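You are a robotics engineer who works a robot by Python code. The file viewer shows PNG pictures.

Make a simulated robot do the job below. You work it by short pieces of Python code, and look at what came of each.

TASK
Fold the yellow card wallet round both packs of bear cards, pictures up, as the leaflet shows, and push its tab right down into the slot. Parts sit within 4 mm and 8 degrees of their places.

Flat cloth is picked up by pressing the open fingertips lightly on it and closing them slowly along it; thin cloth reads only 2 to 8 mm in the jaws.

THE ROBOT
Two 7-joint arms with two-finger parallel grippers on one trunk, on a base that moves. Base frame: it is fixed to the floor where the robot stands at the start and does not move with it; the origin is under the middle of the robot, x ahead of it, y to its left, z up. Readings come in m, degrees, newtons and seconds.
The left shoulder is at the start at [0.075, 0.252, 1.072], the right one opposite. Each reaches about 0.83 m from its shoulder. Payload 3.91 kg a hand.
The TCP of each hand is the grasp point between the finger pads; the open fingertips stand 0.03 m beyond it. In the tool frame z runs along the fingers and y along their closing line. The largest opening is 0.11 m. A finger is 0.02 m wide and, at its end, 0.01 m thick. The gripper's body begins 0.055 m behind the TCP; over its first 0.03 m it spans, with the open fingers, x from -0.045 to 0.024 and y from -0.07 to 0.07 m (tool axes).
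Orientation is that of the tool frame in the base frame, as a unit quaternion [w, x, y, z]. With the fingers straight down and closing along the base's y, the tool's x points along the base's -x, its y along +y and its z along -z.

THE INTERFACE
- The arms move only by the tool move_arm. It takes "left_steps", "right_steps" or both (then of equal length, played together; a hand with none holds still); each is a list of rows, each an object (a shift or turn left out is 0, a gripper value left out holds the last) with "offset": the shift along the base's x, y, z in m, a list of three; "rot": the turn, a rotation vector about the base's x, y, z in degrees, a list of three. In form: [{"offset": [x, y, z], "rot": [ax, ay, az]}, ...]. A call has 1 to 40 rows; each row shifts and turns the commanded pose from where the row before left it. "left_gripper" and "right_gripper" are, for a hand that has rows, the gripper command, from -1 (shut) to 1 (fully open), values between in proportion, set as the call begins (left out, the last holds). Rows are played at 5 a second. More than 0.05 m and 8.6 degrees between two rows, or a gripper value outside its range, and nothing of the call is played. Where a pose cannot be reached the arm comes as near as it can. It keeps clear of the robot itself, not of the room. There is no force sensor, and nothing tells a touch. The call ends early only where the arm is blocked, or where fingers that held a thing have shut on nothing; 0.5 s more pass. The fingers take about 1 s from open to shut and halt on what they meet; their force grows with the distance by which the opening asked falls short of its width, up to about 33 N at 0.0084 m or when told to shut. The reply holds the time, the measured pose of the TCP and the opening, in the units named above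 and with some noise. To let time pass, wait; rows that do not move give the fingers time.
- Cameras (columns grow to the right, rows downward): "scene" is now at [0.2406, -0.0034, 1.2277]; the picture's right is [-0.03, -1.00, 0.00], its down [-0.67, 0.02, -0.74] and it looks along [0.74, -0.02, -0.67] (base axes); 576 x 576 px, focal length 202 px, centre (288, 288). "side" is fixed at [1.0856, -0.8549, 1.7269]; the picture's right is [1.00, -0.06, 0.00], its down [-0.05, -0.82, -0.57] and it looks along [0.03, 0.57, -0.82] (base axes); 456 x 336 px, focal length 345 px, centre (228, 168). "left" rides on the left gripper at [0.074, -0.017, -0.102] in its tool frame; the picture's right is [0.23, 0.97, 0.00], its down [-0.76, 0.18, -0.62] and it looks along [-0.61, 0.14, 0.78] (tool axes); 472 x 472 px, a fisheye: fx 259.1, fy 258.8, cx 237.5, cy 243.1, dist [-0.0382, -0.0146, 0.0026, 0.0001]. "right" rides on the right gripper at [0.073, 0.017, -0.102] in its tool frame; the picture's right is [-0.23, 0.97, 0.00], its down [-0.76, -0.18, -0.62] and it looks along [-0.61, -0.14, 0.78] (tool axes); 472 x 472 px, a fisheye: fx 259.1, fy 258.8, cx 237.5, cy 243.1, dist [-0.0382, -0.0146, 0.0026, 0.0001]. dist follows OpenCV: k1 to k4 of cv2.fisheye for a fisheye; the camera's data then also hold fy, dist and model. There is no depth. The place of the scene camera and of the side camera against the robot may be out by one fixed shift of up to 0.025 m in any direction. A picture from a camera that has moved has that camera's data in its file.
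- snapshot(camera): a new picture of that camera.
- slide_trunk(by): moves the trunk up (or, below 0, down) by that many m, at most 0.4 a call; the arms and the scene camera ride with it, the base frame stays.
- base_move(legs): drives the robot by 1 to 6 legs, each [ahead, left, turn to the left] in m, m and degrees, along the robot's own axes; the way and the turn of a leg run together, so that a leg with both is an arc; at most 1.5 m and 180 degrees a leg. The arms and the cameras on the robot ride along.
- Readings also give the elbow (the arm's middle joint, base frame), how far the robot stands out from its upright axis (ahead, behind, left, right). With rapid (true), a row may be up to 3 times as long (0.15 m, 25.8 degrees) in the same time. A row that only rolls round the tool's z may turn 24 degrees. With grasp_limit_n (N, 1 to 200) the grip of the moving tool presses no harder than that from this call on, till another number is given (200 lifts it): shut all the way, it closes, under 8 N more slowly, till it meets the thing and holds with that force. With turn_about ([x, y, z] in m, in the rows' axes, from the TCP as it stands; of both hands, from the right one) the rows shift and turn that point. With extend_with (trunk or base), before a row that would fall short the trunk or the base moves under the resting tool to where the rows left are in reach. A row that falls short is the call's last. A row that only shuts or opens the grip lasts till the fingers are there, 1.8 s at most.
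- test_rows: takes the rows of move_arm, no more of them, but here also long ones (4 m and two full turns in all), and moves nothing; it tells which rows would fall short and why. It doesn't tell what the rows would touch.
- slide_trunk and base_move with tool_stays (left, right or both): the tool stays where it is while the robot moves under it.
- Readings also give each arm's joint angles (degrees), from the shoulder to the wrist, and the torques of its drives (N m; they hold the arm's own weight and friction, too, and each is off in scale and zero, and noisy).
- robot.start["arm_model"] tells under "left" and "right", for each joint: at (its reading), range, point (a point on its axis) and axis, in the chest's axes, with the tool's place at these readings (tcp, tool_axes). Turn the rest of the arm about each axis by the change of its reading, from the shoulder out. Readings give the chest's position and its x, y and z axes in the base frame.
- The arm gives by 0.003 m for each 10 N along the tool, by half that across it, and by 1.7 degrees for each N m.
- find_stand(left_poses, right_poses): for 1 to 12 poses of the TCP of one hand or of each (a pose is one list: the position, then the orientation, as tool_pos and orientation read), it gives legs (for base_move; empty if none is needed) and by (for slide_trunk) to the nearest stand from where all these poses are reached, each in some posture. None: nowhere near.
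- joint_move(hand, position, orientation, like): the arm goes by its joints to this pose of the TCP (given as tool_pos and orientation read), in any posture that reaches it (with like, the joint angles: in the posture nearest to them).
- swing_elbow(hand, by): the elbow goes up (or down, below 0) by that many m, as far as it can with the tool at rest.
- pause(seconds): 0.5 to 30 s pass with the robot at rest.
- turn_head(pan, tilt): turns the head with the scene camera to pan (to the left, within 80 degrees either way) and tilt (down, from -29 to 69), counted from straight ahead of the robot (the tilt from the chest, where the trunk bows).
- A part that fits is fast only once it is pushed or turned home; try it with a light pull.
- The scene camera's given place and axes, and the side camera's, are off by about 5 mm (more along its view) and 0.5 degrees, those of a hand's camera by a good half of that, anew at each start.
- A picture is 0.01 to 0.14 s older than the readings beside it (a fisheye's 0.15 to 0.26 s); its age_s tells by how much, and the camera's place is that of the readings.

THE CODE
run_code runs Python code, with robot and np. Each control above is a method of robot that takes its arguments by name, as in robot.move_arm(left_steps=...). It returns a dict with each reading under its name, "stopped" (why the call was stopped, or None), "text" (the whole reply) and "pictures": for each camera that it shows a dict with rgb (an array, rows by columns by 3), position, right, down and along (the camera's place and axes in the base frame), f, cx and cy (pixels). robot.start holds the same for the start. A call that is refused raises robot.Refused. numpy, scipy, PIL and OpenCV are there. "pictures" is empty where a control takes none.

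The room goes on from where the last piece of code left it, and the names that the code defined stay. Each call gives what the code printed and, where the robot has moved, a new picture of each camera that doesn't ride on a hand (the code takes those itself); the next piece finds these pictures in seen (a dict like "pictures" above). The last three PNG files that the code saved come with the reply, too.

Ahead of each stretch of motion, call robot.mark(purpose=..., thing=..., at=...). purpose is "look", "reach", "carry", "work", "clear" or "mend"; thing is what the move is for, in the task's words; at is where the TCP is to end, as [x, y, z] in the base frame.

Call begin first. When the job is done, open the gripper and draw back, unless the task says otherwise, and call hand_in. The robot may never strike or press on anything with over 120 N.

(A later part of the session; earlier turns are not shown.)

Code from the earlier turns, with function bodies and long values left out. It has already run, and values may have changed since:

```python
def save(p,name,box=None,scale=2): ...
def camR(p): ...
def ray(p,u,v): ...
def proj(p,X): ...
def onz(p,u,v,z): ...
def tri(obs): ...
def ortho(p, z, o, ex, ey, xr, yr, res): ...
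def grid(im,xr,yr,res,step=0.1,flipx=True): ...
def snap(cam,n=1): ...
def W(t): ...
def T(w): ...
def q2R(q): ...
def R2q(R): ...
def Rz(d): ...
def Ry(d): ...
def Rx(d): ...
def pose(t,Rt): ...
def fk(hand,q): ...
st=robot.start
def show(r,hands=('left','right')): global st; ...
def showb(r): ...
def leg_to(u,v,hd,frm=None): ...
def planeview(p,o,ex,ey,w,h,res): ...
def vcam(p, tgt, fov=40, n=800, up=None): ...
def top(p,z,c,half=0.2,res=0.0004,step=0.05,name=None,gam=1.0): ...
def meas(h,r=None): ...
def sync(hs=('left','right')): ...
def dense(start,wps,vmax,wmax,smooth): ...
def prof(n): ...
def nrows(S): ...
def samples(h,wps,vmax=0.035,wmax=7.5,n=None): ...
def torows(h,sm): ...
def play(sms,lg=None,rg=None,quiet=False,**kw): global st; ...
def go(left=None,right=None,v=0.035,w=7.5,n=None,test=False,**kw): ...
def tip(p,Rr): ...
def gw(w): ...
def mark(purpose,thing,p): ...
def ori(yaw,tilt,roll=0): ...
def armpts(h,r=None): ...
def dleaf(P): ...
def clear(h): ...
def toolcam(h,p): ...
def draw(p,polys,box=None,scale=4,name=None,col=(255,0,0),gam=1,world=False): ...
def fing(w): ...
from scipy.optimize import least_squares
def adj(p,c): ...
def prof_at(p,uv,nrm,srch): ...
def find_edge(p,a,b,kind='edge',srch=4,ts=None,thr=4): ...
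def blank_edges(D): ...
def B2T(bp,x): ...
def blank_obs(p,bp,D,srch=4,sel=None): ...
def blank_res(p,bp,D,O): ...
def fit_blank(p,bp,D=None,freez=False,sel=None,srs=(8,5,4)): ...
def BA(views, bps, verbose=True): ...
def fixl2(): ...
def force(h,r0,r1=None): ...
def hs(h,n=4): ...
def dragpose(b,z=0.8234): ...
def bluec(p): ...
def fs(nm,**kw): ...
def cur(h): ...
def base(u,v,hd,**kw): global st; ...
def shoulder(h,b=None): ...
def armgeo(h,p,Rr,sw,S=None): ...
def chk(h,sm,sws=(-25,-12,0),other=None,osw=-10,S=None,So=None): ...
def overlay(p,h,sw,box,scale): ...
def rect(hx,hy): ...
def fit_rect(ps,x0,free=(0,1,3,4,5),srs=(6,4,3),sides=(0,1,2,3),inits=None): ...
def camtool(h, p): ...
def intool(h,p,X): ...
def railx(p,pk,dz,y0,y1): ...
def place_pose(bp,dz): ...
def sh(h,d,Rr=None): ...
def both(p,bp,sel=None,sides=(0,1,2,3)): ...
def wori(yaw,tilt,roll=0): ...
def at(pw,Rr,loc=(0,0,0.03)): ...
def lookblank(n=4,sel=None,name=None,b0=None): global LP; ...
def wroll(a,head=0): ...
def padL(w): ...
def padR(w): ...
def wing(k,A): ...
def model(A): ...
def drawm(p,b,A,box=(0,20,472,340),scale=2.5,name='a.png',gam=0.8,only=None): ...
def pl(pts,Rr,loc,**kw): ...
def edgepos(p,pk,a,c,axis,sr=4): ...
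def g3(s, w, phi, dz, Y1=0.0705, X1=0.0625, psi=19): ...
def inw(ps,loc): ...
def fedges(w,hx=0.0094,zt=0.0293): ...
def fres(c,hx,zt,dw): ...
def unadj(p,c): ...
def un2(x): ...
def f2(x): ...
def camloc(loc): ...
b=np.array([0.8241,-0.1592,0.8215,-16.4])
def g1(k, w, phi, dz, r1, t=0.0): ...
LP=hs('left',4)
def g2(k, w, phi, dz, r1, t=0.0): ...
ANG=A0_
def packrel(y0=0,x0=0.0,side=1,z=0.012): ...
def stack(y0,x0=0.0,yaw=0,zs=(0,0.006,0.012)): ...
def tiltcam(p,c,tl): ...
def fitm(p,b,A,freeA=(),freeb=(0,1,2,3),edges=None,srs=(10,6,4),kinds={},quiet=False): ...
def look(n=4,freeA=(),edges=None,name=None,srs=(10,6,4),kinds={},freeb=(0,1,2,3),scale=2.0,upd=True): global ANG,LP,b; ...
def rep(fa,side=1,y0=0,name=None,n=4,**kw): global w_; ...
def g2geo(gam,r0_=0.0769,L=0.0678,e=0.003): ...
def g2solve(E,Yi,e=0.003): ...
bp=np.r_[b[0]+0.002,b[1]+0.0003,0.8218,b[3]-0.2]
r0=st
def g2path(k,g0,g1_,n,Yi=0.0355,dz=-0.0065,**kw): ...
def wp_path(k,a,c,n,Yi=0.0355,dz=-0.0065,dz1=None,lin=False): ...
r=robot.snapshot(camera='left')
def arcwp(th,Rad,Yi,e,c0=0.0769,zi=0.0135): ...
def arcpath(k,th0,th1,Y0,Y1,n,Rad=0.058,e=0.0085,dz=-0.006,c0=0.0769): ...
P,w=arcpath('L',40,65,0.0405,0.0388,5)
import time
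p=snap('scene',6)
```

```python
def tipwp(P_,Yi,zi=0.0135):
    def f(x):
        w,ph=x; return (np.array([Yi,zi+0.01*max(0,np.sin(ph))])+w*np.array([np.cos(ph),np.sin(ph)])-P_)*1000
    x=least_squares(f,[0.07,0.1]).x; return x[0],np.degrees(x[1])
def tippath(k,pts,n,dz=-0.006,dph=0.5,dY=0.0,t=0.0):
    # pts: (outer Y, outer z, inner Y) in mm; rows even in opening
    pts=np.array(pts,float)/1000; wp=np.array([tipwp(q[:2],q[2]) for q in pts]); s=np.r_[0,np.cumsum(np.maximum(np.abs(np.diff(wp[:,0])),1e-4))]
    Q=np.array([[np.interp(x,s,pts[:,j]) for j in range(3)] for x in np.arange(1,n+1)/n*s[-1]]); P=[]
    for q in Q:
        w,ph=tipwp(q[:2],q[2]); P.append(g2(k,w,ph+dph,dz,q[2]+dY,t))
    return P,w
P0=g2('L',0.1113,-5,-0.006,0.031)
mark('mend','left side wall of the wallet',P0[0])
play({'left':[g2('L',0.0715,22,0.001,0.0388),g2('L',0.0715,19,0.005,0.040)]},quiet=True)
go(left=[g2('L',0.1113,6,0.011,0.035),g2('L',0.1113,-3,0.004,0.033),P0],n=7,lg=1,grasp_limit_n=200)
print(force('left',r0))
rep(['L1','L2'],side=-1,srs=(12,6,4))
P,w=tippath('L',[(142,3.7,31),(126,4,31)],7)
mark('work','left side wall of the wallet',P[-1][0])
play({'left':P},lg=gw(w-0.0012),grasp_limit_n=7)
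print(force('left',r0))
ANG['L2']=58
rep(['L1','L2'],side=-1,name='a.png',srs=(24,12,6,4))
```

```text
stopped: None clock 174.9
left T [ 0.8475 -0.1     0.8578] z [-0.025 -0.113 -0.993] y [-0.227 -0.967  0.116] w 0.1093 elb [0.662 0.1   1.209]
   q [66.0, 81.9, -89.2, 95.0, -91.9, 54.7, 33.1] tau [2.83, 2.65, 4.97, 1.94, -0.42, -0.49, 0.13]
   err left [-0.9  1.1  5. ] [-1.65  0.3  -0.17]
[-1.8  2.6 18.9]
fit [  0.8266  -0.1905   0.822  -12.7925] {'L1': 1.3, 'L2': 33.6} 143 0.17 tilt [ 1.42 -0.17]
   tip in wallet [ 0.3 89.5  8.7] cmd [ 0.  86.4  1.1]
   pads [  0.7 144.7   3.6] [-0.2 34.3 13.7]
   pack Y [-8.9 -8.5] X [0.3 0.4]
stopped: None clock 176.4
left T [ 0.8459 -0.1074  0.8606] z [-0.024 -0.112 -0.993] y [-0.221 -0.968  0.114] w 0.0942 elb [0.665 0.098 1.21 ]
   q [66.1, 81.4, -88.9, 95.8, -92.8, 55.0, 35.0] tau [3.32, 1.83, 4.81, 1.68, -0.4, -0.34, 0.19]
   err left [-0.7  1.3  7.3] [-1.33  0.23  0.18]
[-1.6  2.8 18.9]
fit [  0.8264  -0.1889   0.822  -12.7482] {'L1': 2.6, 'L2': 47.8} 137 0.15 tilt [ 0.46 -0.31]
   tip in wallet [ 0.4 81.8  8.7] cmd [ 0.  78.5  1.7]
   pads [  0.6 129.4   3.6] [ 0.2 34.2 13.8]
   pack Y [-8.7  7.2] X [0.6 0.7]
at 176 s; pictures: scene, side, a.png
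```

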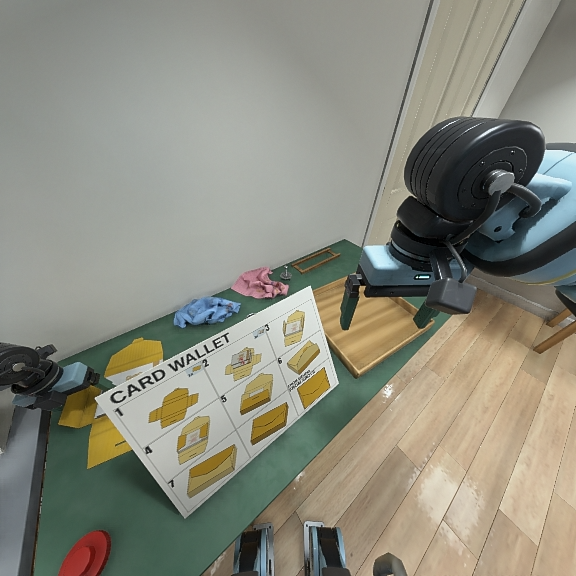

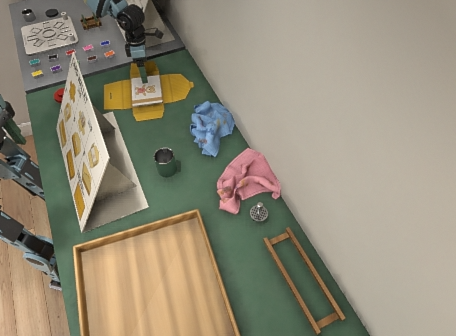

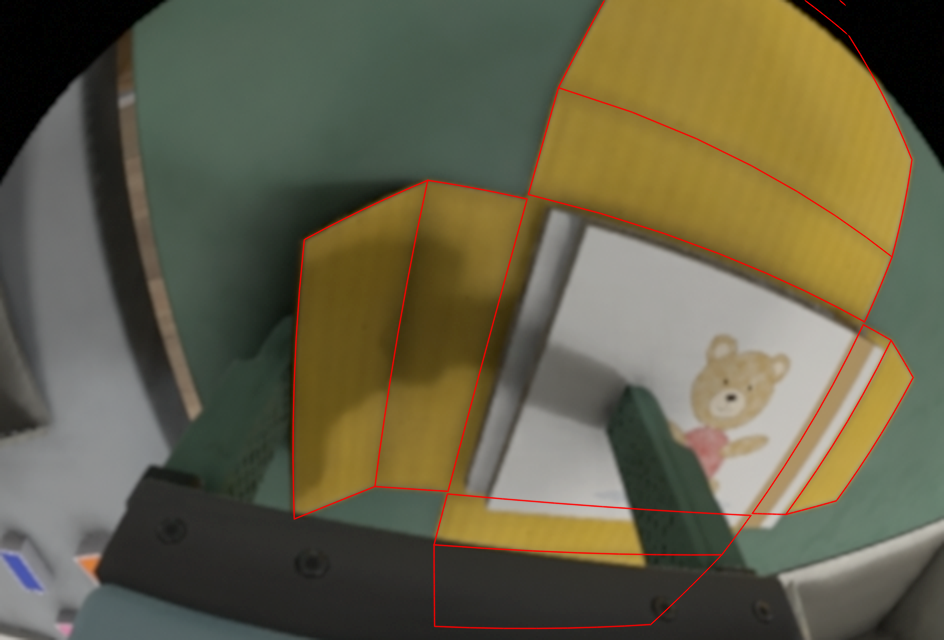

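```python
P,w=tippath('L',[(129.2,4,34.2),(111,4.5,34.2)],8,dY=-0.003,dph=1.0)
mark('work','left side wall of the wallet',P[-1][0])
play({'left':P},lg=gw(w-0.0012))
print(force('left',r0))
ANG['L2']=78
rep(['L1','L2'],side=-1,y0=-0.0087,name='a.png',srs=(24,12,6,4))
```

```text
stopped: None clock 178.3
left T [ 0.8446 -0.1157  0.8595] z [-0.022 -0.119 -0.993] y [-0.221 -0.968  0.121] w 0.0756 elb [0.668 0.098 1.207]
   q [66.1, 80.8, -88.6, 96.6, -93.5, 55.0, 36.4] tau [2.68, 2.08, 4.73, 2.69, 0.09, -0.72, 0.11]
   err left [-0.1  1.4  5.7] [-1.27  0.01  0.19]
[-0.6  4.8 19. ]
fit [  0.8261  -0.1904   0.8238 -12.778 ] {'L1': 11.4, 'L2': 67.3} 126 0.17 tilt [0.87 0.13]
   tip in wallet [ 0.7 72.1  9.8] cmd [-0.  69.7  2.2]
   pads [  0.8 110.4   5.7] [ 0.6 33.7 13.9]
   pack Y [-10.5 -10.8] X [0.9 0.8]
at 178 s; pictures: scene, side, a.png
```

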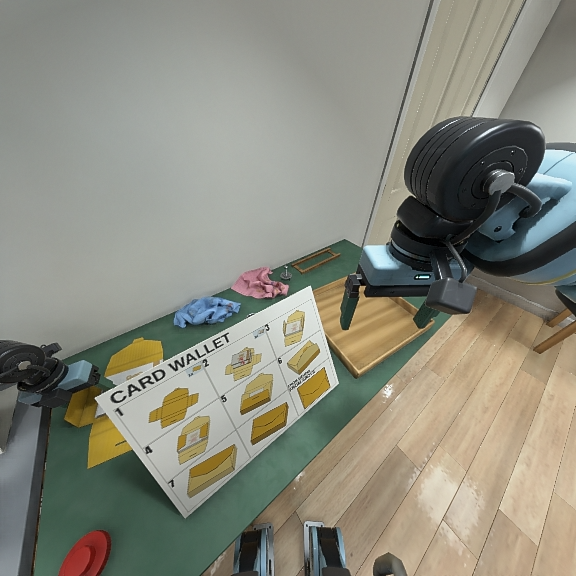

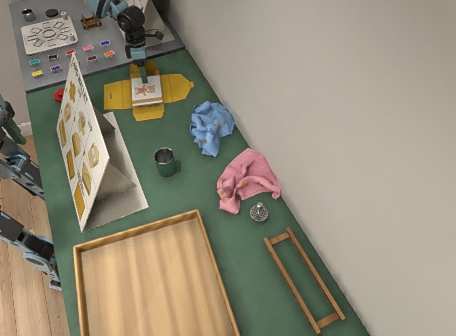

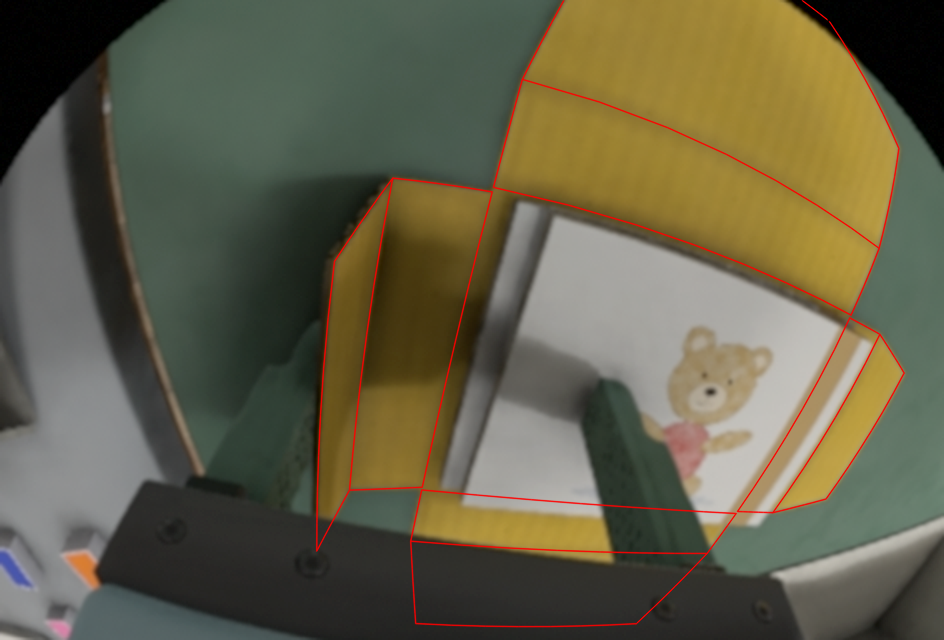

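```python
P,w=tippath('L',[(110.4,5,34),(107,8.5,34.3),(102,12.5,35),(95,15,36)],8,dY=-0.003,dph=1.0)
mark('work','left side wall of the wallet',P[-1][0])
play({'left':P},lg=gw(w-0.0012))
print(force('left',r0))
ANG['L1']=50; ANG['L2']=45
rep(['L1','L2'],side=-1,y0=-0.0087,name='a.png',srs=(24,12,6,4))
```

```text
stopped: None clock 180.4
left T [ 0.8423 -0.1265  0.8671] z [ 0.01   0.026 -1.   ] y [-0.221 -0.975 -0.028] w 0.066 elb [0.678 0.085 1.202]
   q [68.2, 78.0, -88.6, 99.8, -103.6, 63.7, 46.8] tau [2.29, 1.51, 4.09, 2.87, 0.69, -1.16, 0.4]
   err left [0.2 1.7 7.8] [-0.69 -0.09  0.27]
[ 0.5  5.3 20.2]
fit [  0.8256  -0.1922   0.8212 -12.871 ] {'L1': 34.4, 'L2': 59.6} 132 0.21 tilt [ 0.37 -0.07]
   tip in wallet [ 0.8 67.7 15.2] cmd [-0.  62.5  7.5]
   pads [  0.7 101.4  16.4] [ 0.8 33.9 14. ]
   pack Y [-9.6 -9.4] X [1.  1.5]
at 181 s; pictures: scene, side, a.png
```

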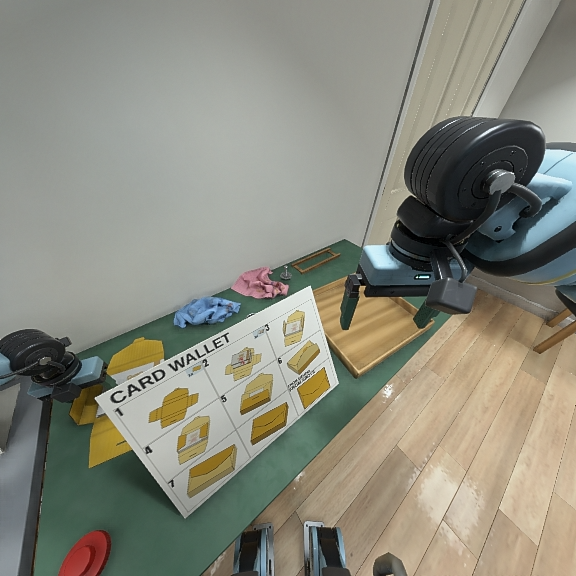

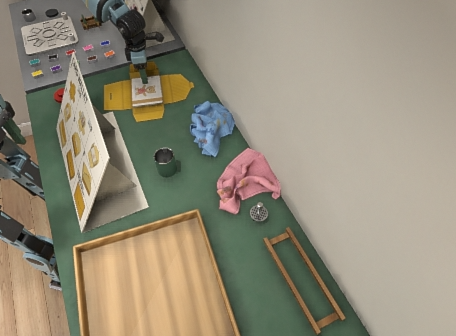

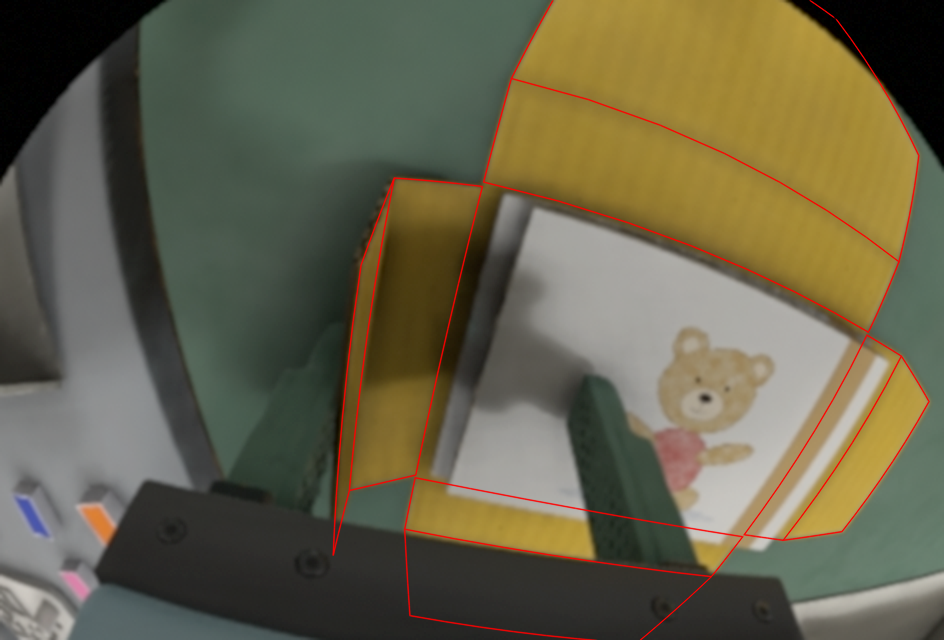

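```python
bp[:]=[0.8275,-0.1925,0.8218,-12.9]
P=wp_path('L',(0.0676,2.3),(0.0590,7.5),4,Yi=0.0345,lin=True)
play({'left':P})
print(force('left',r0))
ANG['L1']=55; ANG['L2']=45
rep(['L1','L2'],side=-1,y0=-0.0087,name='a.png',srs=(24,12,6,4))
```

```text
stopped: None clock 183.9
left T [ 0.8408 -0.135   0.8696] z [ 0.03   0.11  -0.993] y [-0.219 -0.969 -0.114] w 0.0571 elb [0.684 0.077 1.196]
   q [69.2, 75.7, -88.8, 100.9, -108.1, 69.1, 51.7] tau [2.77, 1.48, 4.32, 2.49, 0.44, -0.93, 0.11]
   err left [-0.1 -0.8  7.4] [-1.   -0.05  0.13]
[ 0.3  3.4 18.2]
fit [  0.8266  -0.1929   0.8218 -12.7571] {'L1': 62.1, 'L2': 36.4} 111 0.19 tilt [ 0.74 -0.19]
   tip in wallet [ 0.9 63.5 18.7] cmd [-0.  63.7 10.7]
   pads [ 0.8 92.6 22.3] [ 1.  34.4 15. ]
   pack Y [-8.6 -8.9] X [1.4 1.6]
at 184 s; pictures: scene, side, a.png
```

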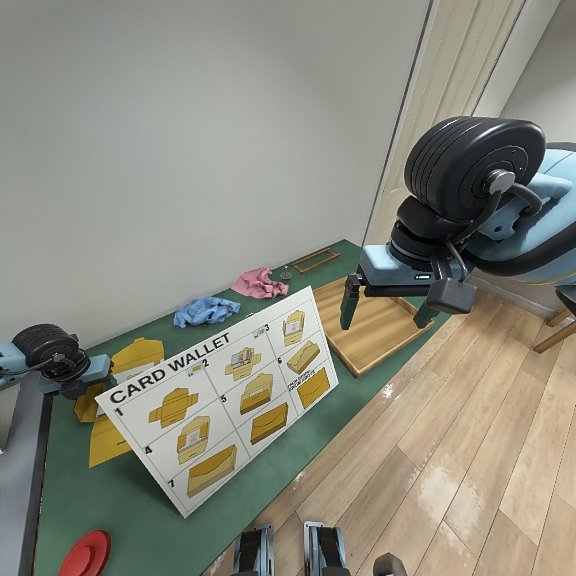

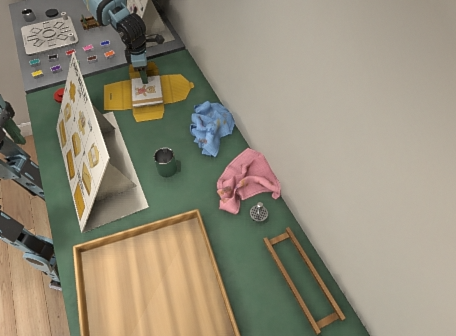

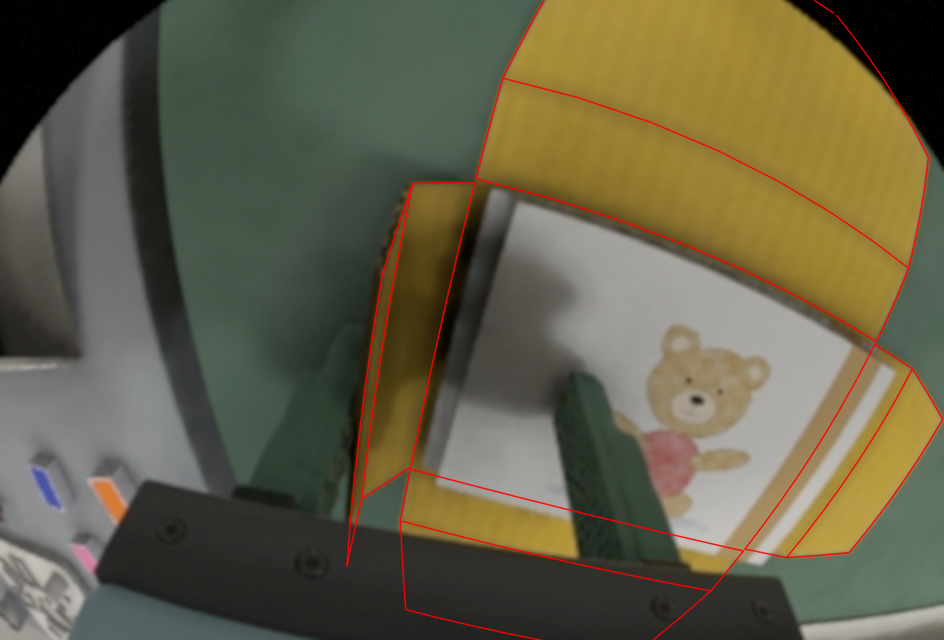

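```python
P,w=tippath('L',[(92.6,22,34.4),(84,23,34.4),(75.5,22.3,34.4)],8,dY=0,dph=1.0)
w2,ph2=tipwp(np.array([0.0670,0.0195]),0.0255); print(w,w2,ph2)
P+=[g2('L',w,ph,-0.006,Yi) for ph,Yi in((10.3,0.0315),(9,0.0285),(7.7,0.0255),(7.7,0.025))]
mark('work','left side wall of the wallet',P[-1][0])
play({'left':P},lg=gw(w-0.0005))
print(force('left',r0))
ANG['L1']=118; ANG['L2']=35
rep(['L1','L2'],side=-1,y0=-0.017,name='a.png',srs=(20,12,6,4))
```

```text
0.04170843720979909 0.04178143159076334 6.653903119502678
stopped: None clock 186.5
left T [ 0.8364 -0.1509  0.8694] z [ 0.034  0.123 -0.992] y [-0.217 -0.968 -0.128] w 0.0428 elb [0.688 0.064 1.19 ]
   q [69.3, 73.5, -88.4, 101.5, -109.5, 71.3, 54.6] tau [3.14, 0.41, 4.51, 2.96, 1.22, -1.64, 0.12]
   err left [-0.4  1.   7.7] [-0.43 -0.25  0.24]
[ 1.8  6.6 18.5]
fit [  0.8263  -0.1954   0.8216 -13.0252] {'L1': 101.3, 'L2': 38.0} 102 0.12 tilt [ 1.4  -0.04]
   tip in wallet [ 0.3 50.2 19.7] cmd [-0.  45.7 10.1]
   pads [ 0.2 72.2 23.1] [ 0.5 28.3 16.3]
   pack Y [-14.7 -23.3] X [1.  0.1]
at 187 s; pictures: scene, side, a.png
```

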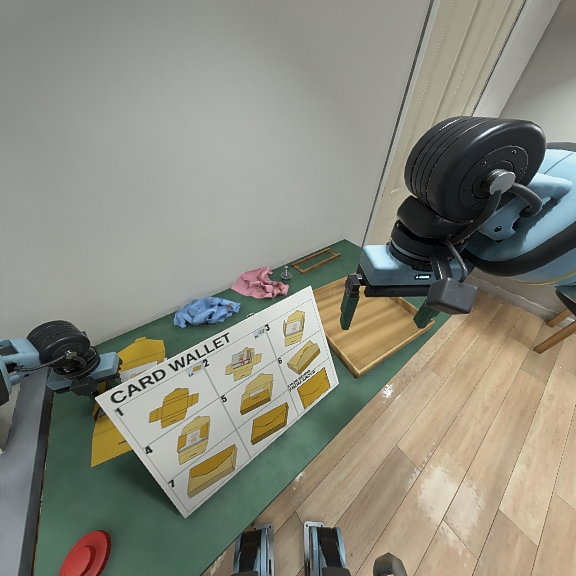

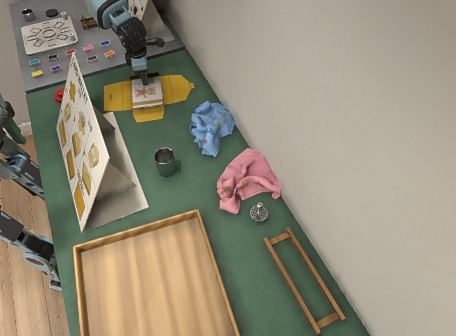

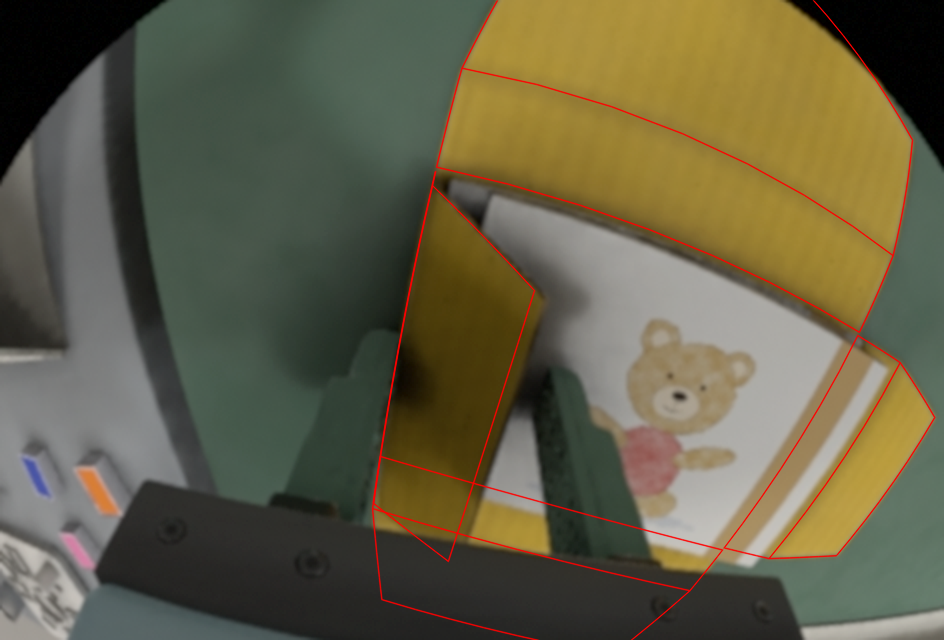

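```python
bp[:]=[0.8275,-0.1953,0.8218,-12.9]
P=[g2('L',w,ph,-0.006,0.0275) for w,ph in((0.0415,7),(0.040,6.2),(0.0386,5.5),(0.0386,5.5))]
play({'left':P},lg=gw(0.0365))
print(force('left',r0))
def edg(*drop): return lambda n: not any(n.startswith(d) for d in drop)
print(list(model(ANG).keys()))
ANG['L1']=116; ANG['L2']=37
rep(['L1','L2'],side=-1,y0=-0.015,name='a.png',srs=(12,6,4))
```

```text
stopped: None clock 187.9
left T [ 0.8372 -0.1531  0.8675] z [ 0.019  0.082 -0.996] y [-0.214 -0.973 -0.084] w 0.0361 elb [0.688 0.068 1.192]
   q [68.8, 74.1, -87.9, 101.1, -107.6, 68.9, 53.0] tau [4.14, 1.7, 5.06, 1.88, 0.19, -0.77, 0.1]
   err left [-0.  -0.5  7. ] [-0.67  0.11  0.48]
[-0.5  3.1 15.5]
['L_c1', 'L_c2', 'L_wp', 'L_fp', 'L_wm', 'L_fm', 'L_tip', 'R_c1', 'R_c2', 'R_wp', 'R_fp', 'R_wm', 'R_fm', 'R_tip', 'F_c1', 'F_c2', 'F_wp', 'F_fp', 'F_wm', 'F_fm', 'F_tip', 'B_c1', 'B_c2', 'B_wp', 'B_fp', 'B_gp', 'B_wm', 'B_fm', 'B_gm', 'B_c3', 'B_tip']
fit [  0.8251  -0.1957   0.823  -12.7618] {'L1': 121.5, 'L2': 26.2} 104 0.15 tilt [0.9  0.03]
   tip in wallet [ 1.1 47.2 17.5] cmd [ 0.  46.7  8.8]
   pads [ 1.  66.  19.4] [ 1.1 28.5 15.6]
   pack Y [-14.8 -14.6] X [1.6 1.5]
at 188 s; pictures: scene, side, a.png
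```

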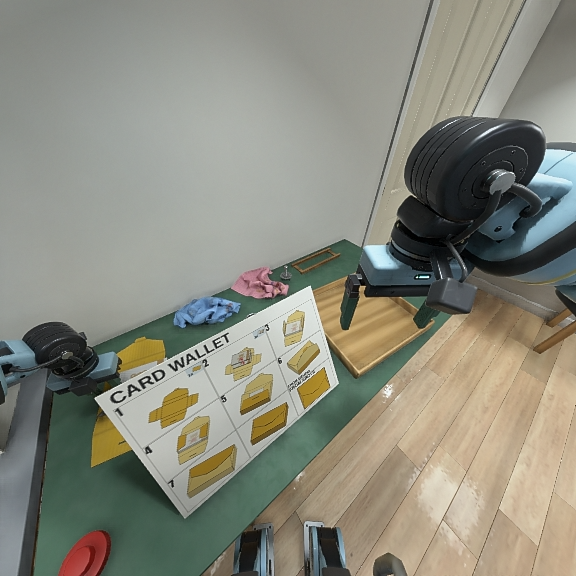

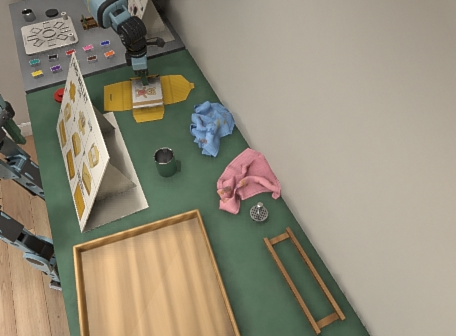

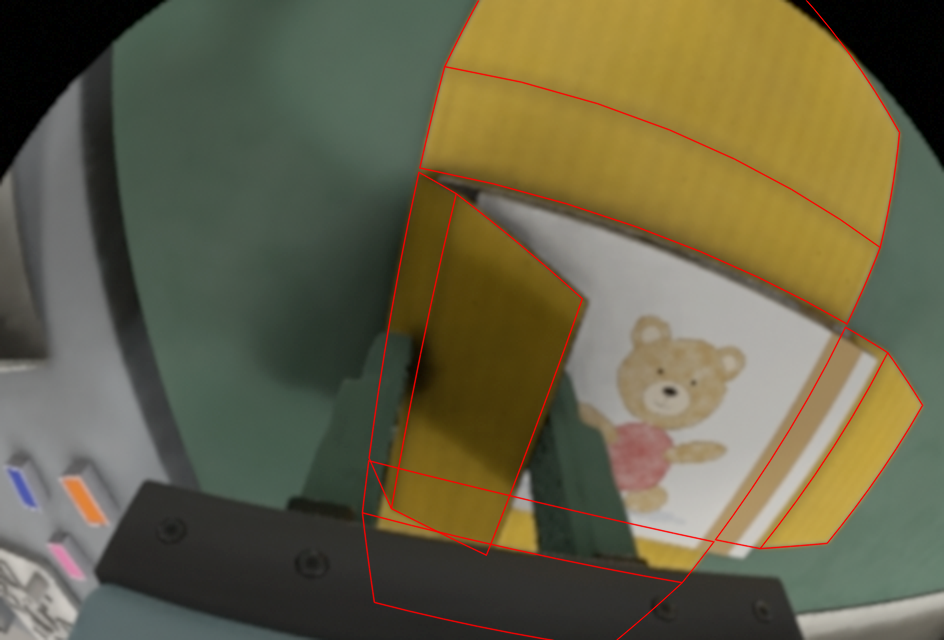

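```python
P=[g2('L',0.0386,5.5-3.5*t,-0.006+0.001*t,0.0275+0.019*t) for t in prof(5)]
mark('work','top pack of bear cards',P[-1][0])
play({'left':P})
print(force('left',r0))
ANG['L1']=86; ANG['L2']=35
rep(['L1','L2'],side=-1,y0=0.002,name='a.png',srs=(16,10,6,4))
```

```text
stopped: None clock 189.4
left T [ 0.841  -0.1369  0.8658] z [ 0.005  0.011 -1.   ] y [-0.217 -0.976 -0.012] w 0.0368 elb [0.677 0.084 1.202]
   q [67.3, 77.3, -87.3, 99.8, -103.2, 63.7, 47.4] tau [3.27, 5.89, 4.26, 0.04, -1.18, 1.16, 0.07]
   err left [-1.  -4.7  6. ] [-1.33  0.13  0.36]
[-1.2 -5.5 12.8]
fit [  0.8251  -0.1943   0.822  -12.9193] {'L1': 86.0, 'L2': 35.0} 92 0.12 tilt [1.12 0.09]
   tip in wallet [ 1.3 60.6 16.2] cmd [ 0.  65.8  8. ]
   pads [ 1.3 79.8 16.7] [ 1.4 41.4 15.6]
   pack Y [-2.3 -2.1] X [1.8 0.9]
at 189 s; pictures: scene, side, a.png
```

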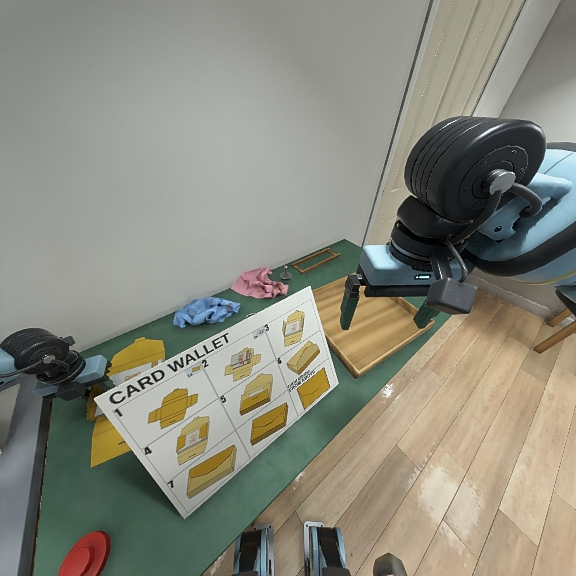

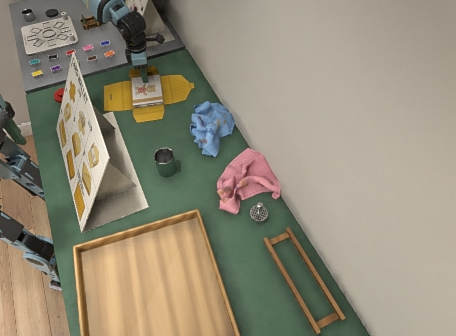

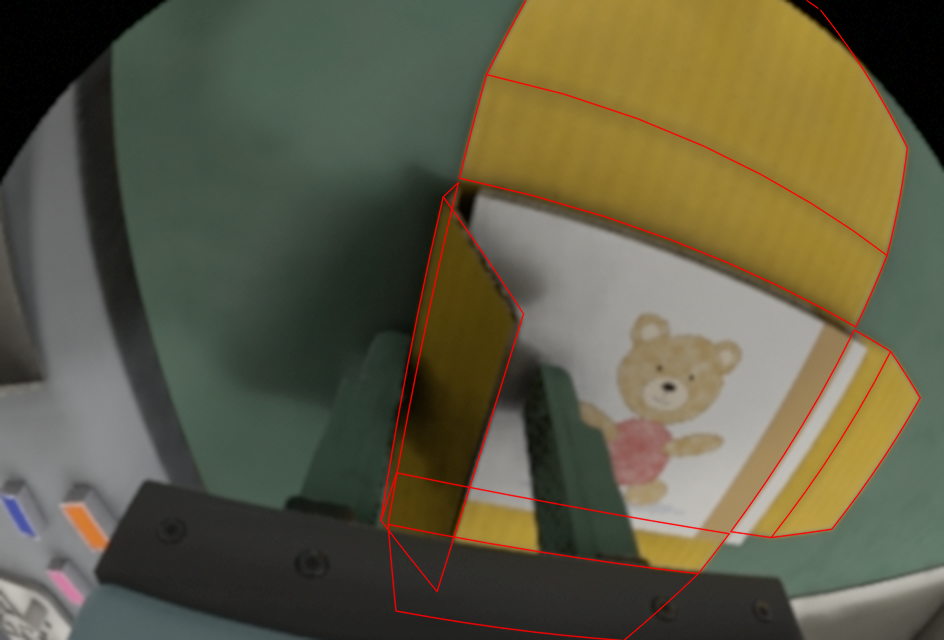

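```python
P=[g2('L',0.0386,2,-0.005,0.049),g2('L',0.0386,2,-0.004,0.0495),g2('L',0.0386,2,-0.001,0.048),g2('L',0.0386,2,0.003,0.047),g2('L',0.0386,2,0.007,0.047),g2('L',0.0386,2,0.009,0.050)]
play({'left':P})
print(force('left',r0))
KD={n:'edge' for n in ['L_tip','L_fp','L_wp','L_c2','R_tip','R_fp','R_wp']}
ANG['L1']=85; ANG['L2']=35
rep(['L1','L2'],side=-1,y0=0.002,name='a.png',srs=(10,6,4),kinds={n:v for n,v in KD.items() if n[0]=='L'},edges=edg('L_c1','L_wm','L_fm'))
```

```text
stopped: None clock 190.9
left T [ 0.841  -0.1279  0.8726] z [ 0.004  0.034 -0.999] y [-0.217 -0.976 -0.034] w 0.036 elb [0.678 0.085 1.203]
   q [67.7, 78.3, -86.9, 100.7, -103.7, 65.6, 47.5] tau [8.67, 5.45, 10.4, 1.97, -0.06, 0.1, 0.1]
   err left [-1.7  0.9 -1.2] [0.01 0.19 0.36]
[ 0.2  0.3 -2.7]
fit [  0.826   -0.1924   0.8229 -12.6299] {'L1': 89.7, 'L2': 32.4} 125 0.17 tilt [ 0.77 -0.21]
   tip in wallet [ 0.8 68.8 21.6] cmd [-0.  69.3 22. ]
   pads [ 0.7 87.6 22.5] [ 0.9 50.  20.7]
   pack Y [3.3 3.1] X [1.9 1.6]
at 191 s; pictures: scene, side, a.png
```

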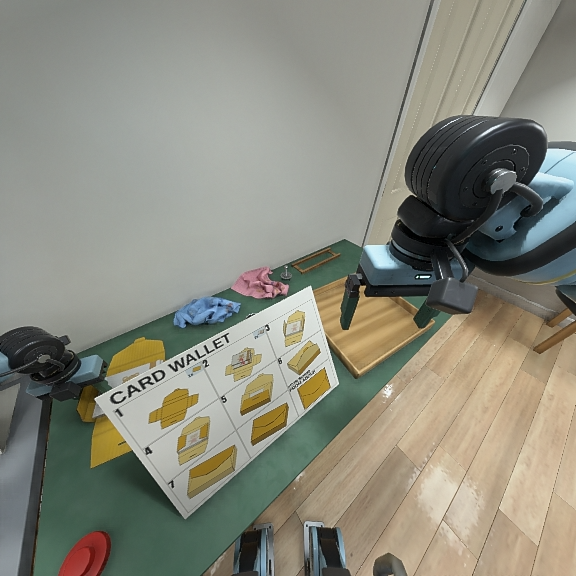

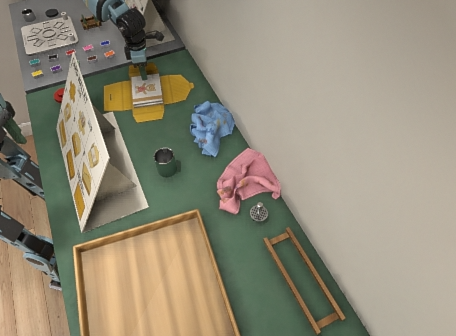

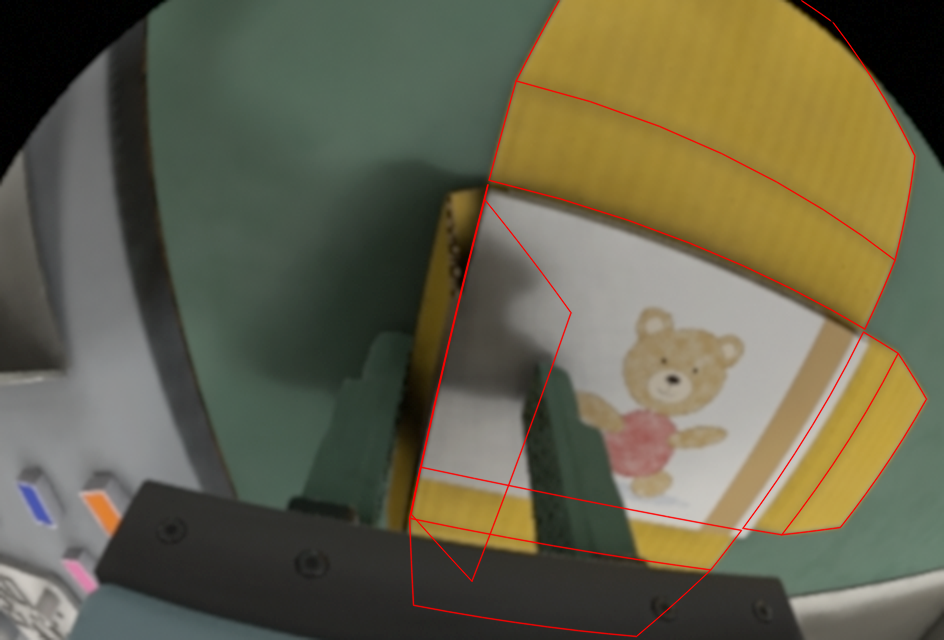

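```python
ANG['L1']=70; ANG['L2']=32
KL={'L_fp':'edge'}
rep(['L1'],side=0,srs=(10,6,4),kinds={'L_c2':'yel'},edges=edg('L_c1','L_wm','L_fm','L_fp','L_tip'))
P=[g2('L',0.0386,2,0.013,0.056),g2('L',0.0386,2,0.02,0.064),g2('L',0.0386,2,0.026,0.069)]
mark('clear','left side wall of the wallet',P[-1][0])
play({'left':P},lg=gw(0.05),grasp_limit_n=200)
ANG['L1']=60
rep(['L1'],side=-1,y0=0.002,name='a.png',srs=(10,6,4),kinds={'L_c2':'yel'},edges=edg('L_c1','L_wm','L_fm','L_fp','L_tip','L_c2'))
```

```text
fit [  0.8258  -0.1926   0.823  -12.4773] {'L1': 87.6} 97 0.18 tilt [ 0.61 -0.18]
   tip in wallet [ 1.2 69.  21.2] cmd [-0.  69.3 22. ]
   pads [ 1.2 87.8 22.1] [ 1.2 50.3 20.4]
stopped: None clock 191.9
left T [ 0.8451 -0.1098  0.8903] z [ 0.006  0.034 -0.999] y [-0.217 -0.976 -0.034] w 0.0501 elb [0.665 0.101 1.212]
   q [68.4, 81.6, -85.8, 101.8, -102.0, 66.7, 44.7] tau [8.05, 5.42, 10.3, 1.62, 0.06, 0.11, 0.05]
   err left [-1.9  0.4 -0.5] [-0.02  0.08  0.36]
fit [  0.8245  -0.1944   0.8245 -12.7845] {'L1': 82.4} 115 0.16 tilt [ 0.96 -0.15]
   tip in wallet [-0.3 87.  39. ] cmd [-0.  88.3 39. ]
   pads [ -0.3 112.8  40.3] [-0.2 61.2 37.7]
   pack Y [ 3.1 -5.8] X [2.1 1.6]
at 192 s; pictures: scene, side, a.png
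```

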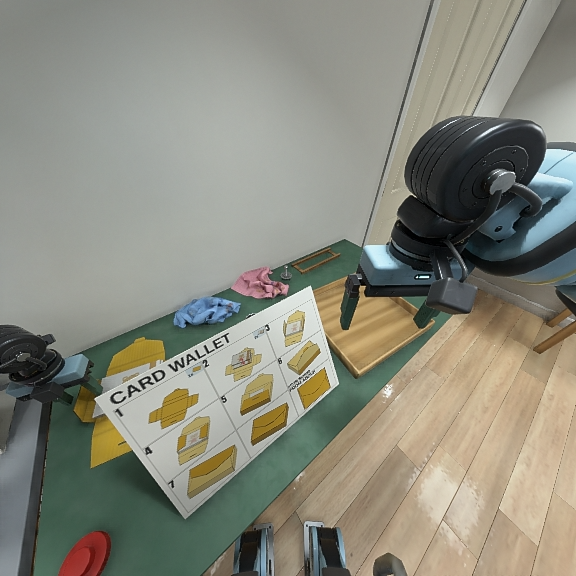

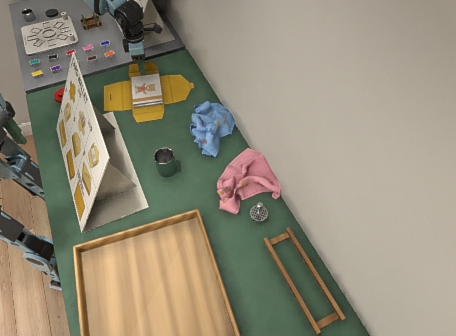

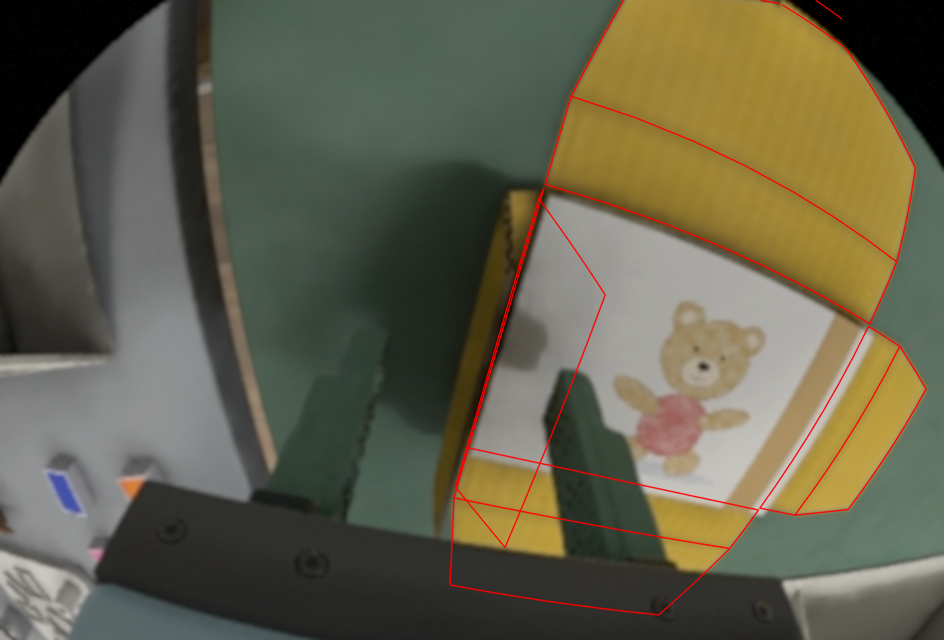

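```python
def onX(p,u,v,X,ax=0):
    o=(T(p['position'])-b[:3])@Rz(b[3]); q=(T(onz(p,u,v,b[2]))-b[:3])@Rz(b[3]); t=(X-o[ax])/(q[ax]-o[ax]); return o+t*(q-o)
c2=onX(LP,511/2,20+190/2,0.0552); tp=onX(LP,517/2,20+275/2,0.0435); print(c2*1000,tp*1000)
print(np.degrees(np.arccos((c2[1]-0.0769-0.0012)/0.0278)))
for l1,l2 in((56,36),):
    A=dict(ANG);A['L1']=l1;A['L2']=l2
    drawm(LP,b,A,box=(180,90,340,300),scale=5,name='a.png',only='L')
save(LP,'b.png',(180,90,340,300),5)
```

```text
[55.2    88.569  24.5098] [43.5    84.8807 67.6156]
67.87793651763806
at 192 s; pictures: a.png, b.png
```

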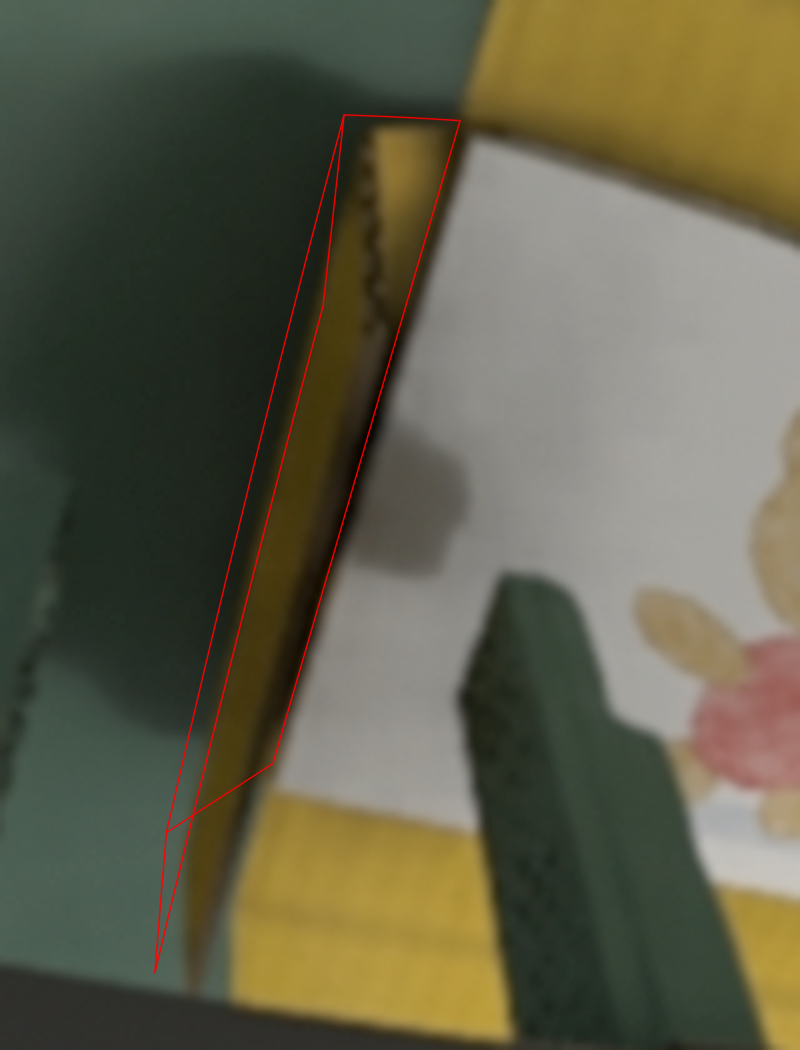

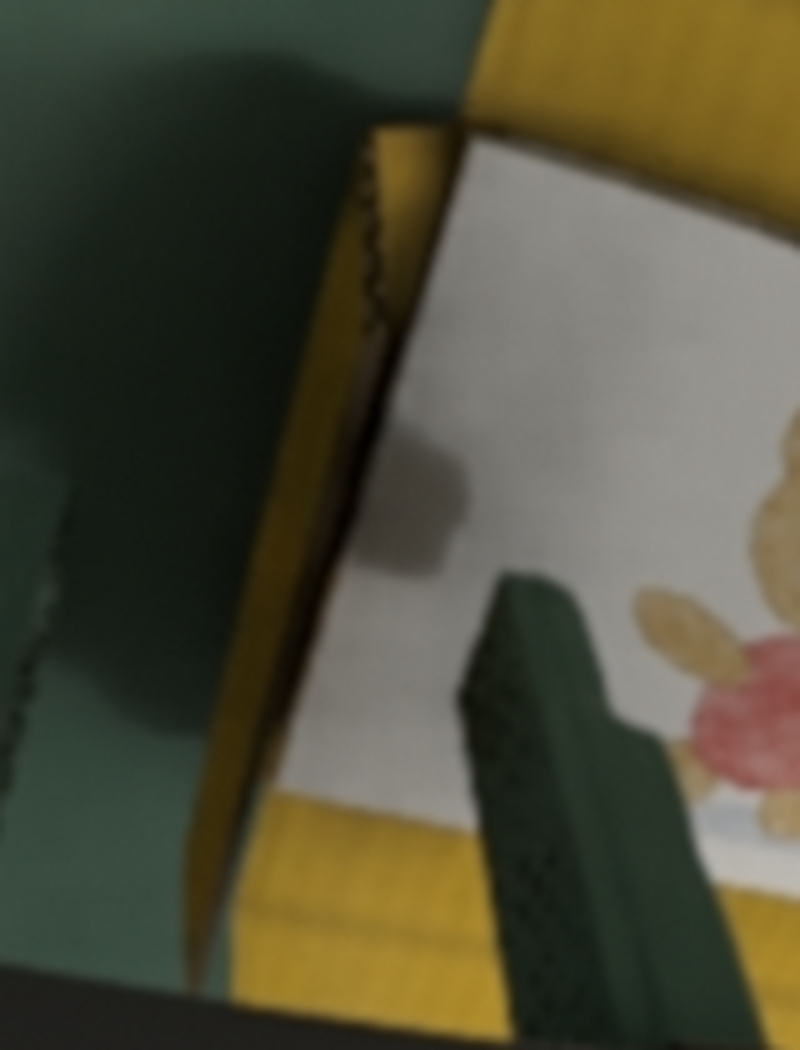

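```python
ANG['L1']=68; ANG['L2']=29
b[:]=[0.8258,-0.1928,0.8228,-12.65]; bp[:]=[0.8275,-0.1933,0.8218,-12.8]
Ph=g2('R',0.1115,-7,0.004,0.0365)
wps=[at([0,0.085,0.078],wroll(2)),at([0,0.03,0.088],wroll(3)),at([0,-0.05,0.06],wroll(6)),Ph]
sm=samples('left',wps); chk('left',sm)
mark('reach','right side wall of the wallet',Ph[0])
go(left=wps,lg=1)
r0=st
NOL=edg('L_')
rep(['R1'],side=0,name='a.png',edges=NOL)
```

```text
sw -25 leaf 0.056 (row 8 pt 19) other arm 0.371 (row 8) ext 0.462
sw -12 leaf 0.061 (row 8 pt 19) other arm 0.371 (row 8) ext 0.462
sw 0 leaf 0.065 (row 8 pt 19) other arm 0.371 (row 8) ext 0.462
stopped: None clock 194.8
left T [ 0.8068 -0.2884  0.861 ] z [ 0.026  0.117 -0.993] y [-0.215 -0.969 -0.12 ] w 0.11 elb [ 0.732 -0.032  1.156]
   q [72.8, 55.0, -89.6, 98.9, -111.5, 78.0, 69.4] tau [13.53, 2.93, 10.36, 2.71, 0.01, 0.23, 0.05]
   err left [ 0.5 -1.9  0.2] [-0.09  0.05  0.28]
fit [  0.8248  -0.1964   0.8225 -12.5207] {'R1': 0.5} 98 0.08 tilt [-0.01 -0.25]
   tip in wallet [  2.  -90.3   8.6] cmd [  0.  -91.8   9.2]
   pads [  1.9 -34.9  15.1] [   2.  -145.7    2. ]
at 195 s; pictures: scene, side, a.png
```

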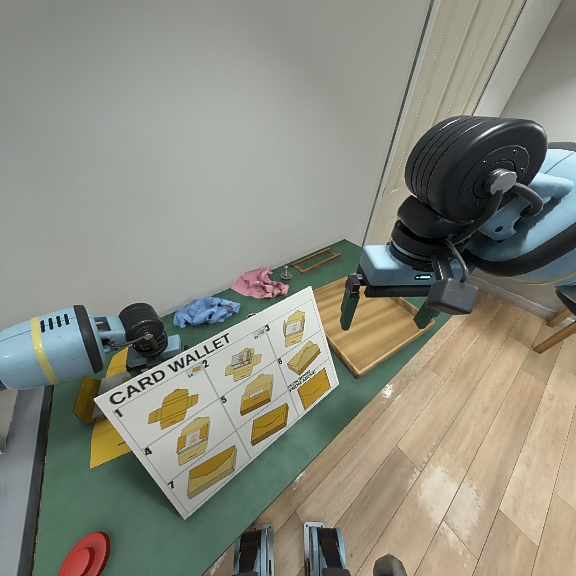

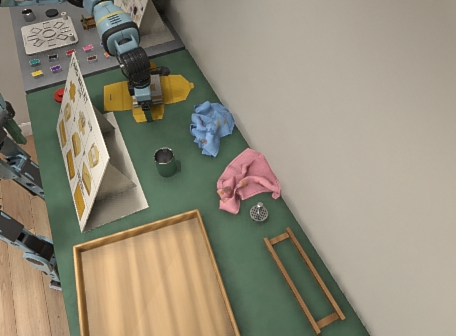

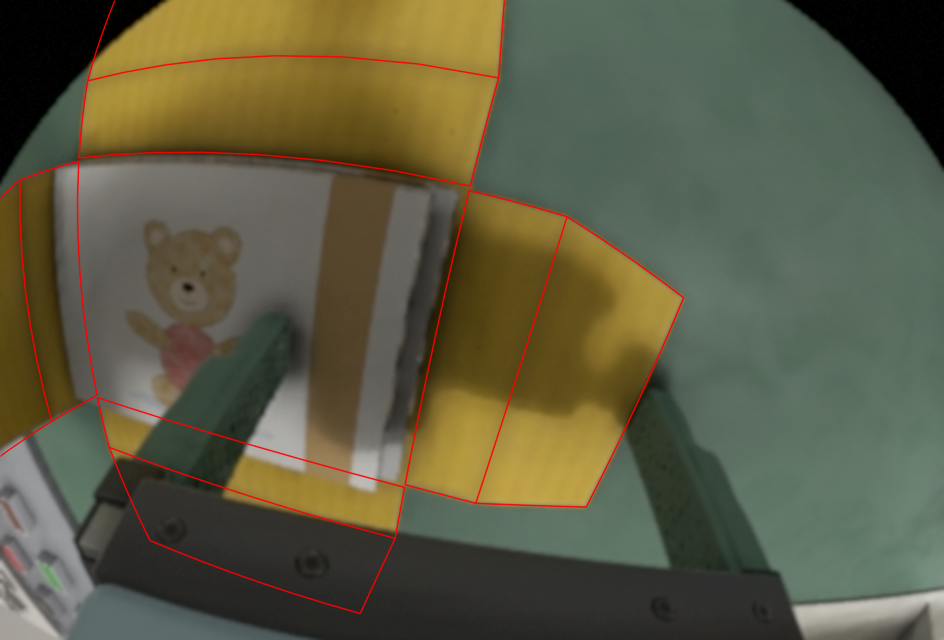

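```python
bp[:]=[0.8265,-0.1950,0.8218,-12.7]
P=[g2('R',0.1115,-7.3,0.003,0.0378),g2('R',0.1115,-7.5,-0.001,0.0375),g2('R',0.1115,-7.4,-0.003,0.037)]
play({'left':P})
print(force('left',r0)); rep(['R1'],side=0,edges=NOL)
P=[g2('R',w,-7.1,-0.003,Y) for w,Y in((0.111,0.0365),(0.110,0.036),(0.109,0.0355),(0.108,0.035),(0.108,0.035))]
mark('work','right side wall of the wallet',P[-1][0])
play({'left':P},lg=gw(0.082),grasp_limit_n=5.5)
print(force('left',r0)); rep(['R1'],side=0,edges=NOL)
save(LP,'a.png',(280,170,380,270),8)
```

```text
stopped: None clock 195.6
left T [ 0.8052 -0.2904  0.8586] z [ 0.03   0.124 -0.992] y [-0.213 -0.969 -0.128] w 0.11 elb [ 0.732 -0.036  1.154]
   q [72.6, 54.2, -89.8, 98.6, -112.2, 78.2, 70.2] tau [8.3, 2.75, 6.63, 1.98, -0.22, -0.25, 0.05]
   err left [-0.1 -1.6  5.2] [-0.08 -0.12  0.29]
[-1.2  0.4 13.9]
fit [  0.8257  -0.1944   0.8218 -12.5966] {'R1': 0.6} 98 0.09 tilt [ 0.03 -0.3 ]
   tip in wallet [  0.9 -93.2   7.2] cmd [  0.  -92.3   1.8]
   pads [  0.7 -37.9  14.4] [   1.  -148.5    0. ]
stopped: None clock 196.9
left T [ 0.805  -0.288   0.8581] z [ 0.03   0.126 -0.992] y [-0.215 -0.968 -0.13 ] w 0.1034 elb [ 0.731 -0.033  1.153]
   q [72.6, 54.6, -89.8, 98.7, -112.1, 78.3, 69.9] tau [8.14, 4.02, 6.14, 1.45, -0.18, 0.4, 0.0]
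   err left [-1.2 -2.9  4.2] [ 0.33 -0.21  0.17]
[-0.8 -2.5 12.6]
fit [  0.8252  -0.1929   0.8211 -12.5033] {'R1': 1.0} 99 0.08 tilt [-0.03 -0.28]
   tip in wallet [  0.8 -93.2   7.4] cmd [  0.  -88.6   2.3]
   pads [  0.7 -41.1  14.1] [   0.8 -145.2    0.6]
at 197 s; pictures: scene, side, a.png
```

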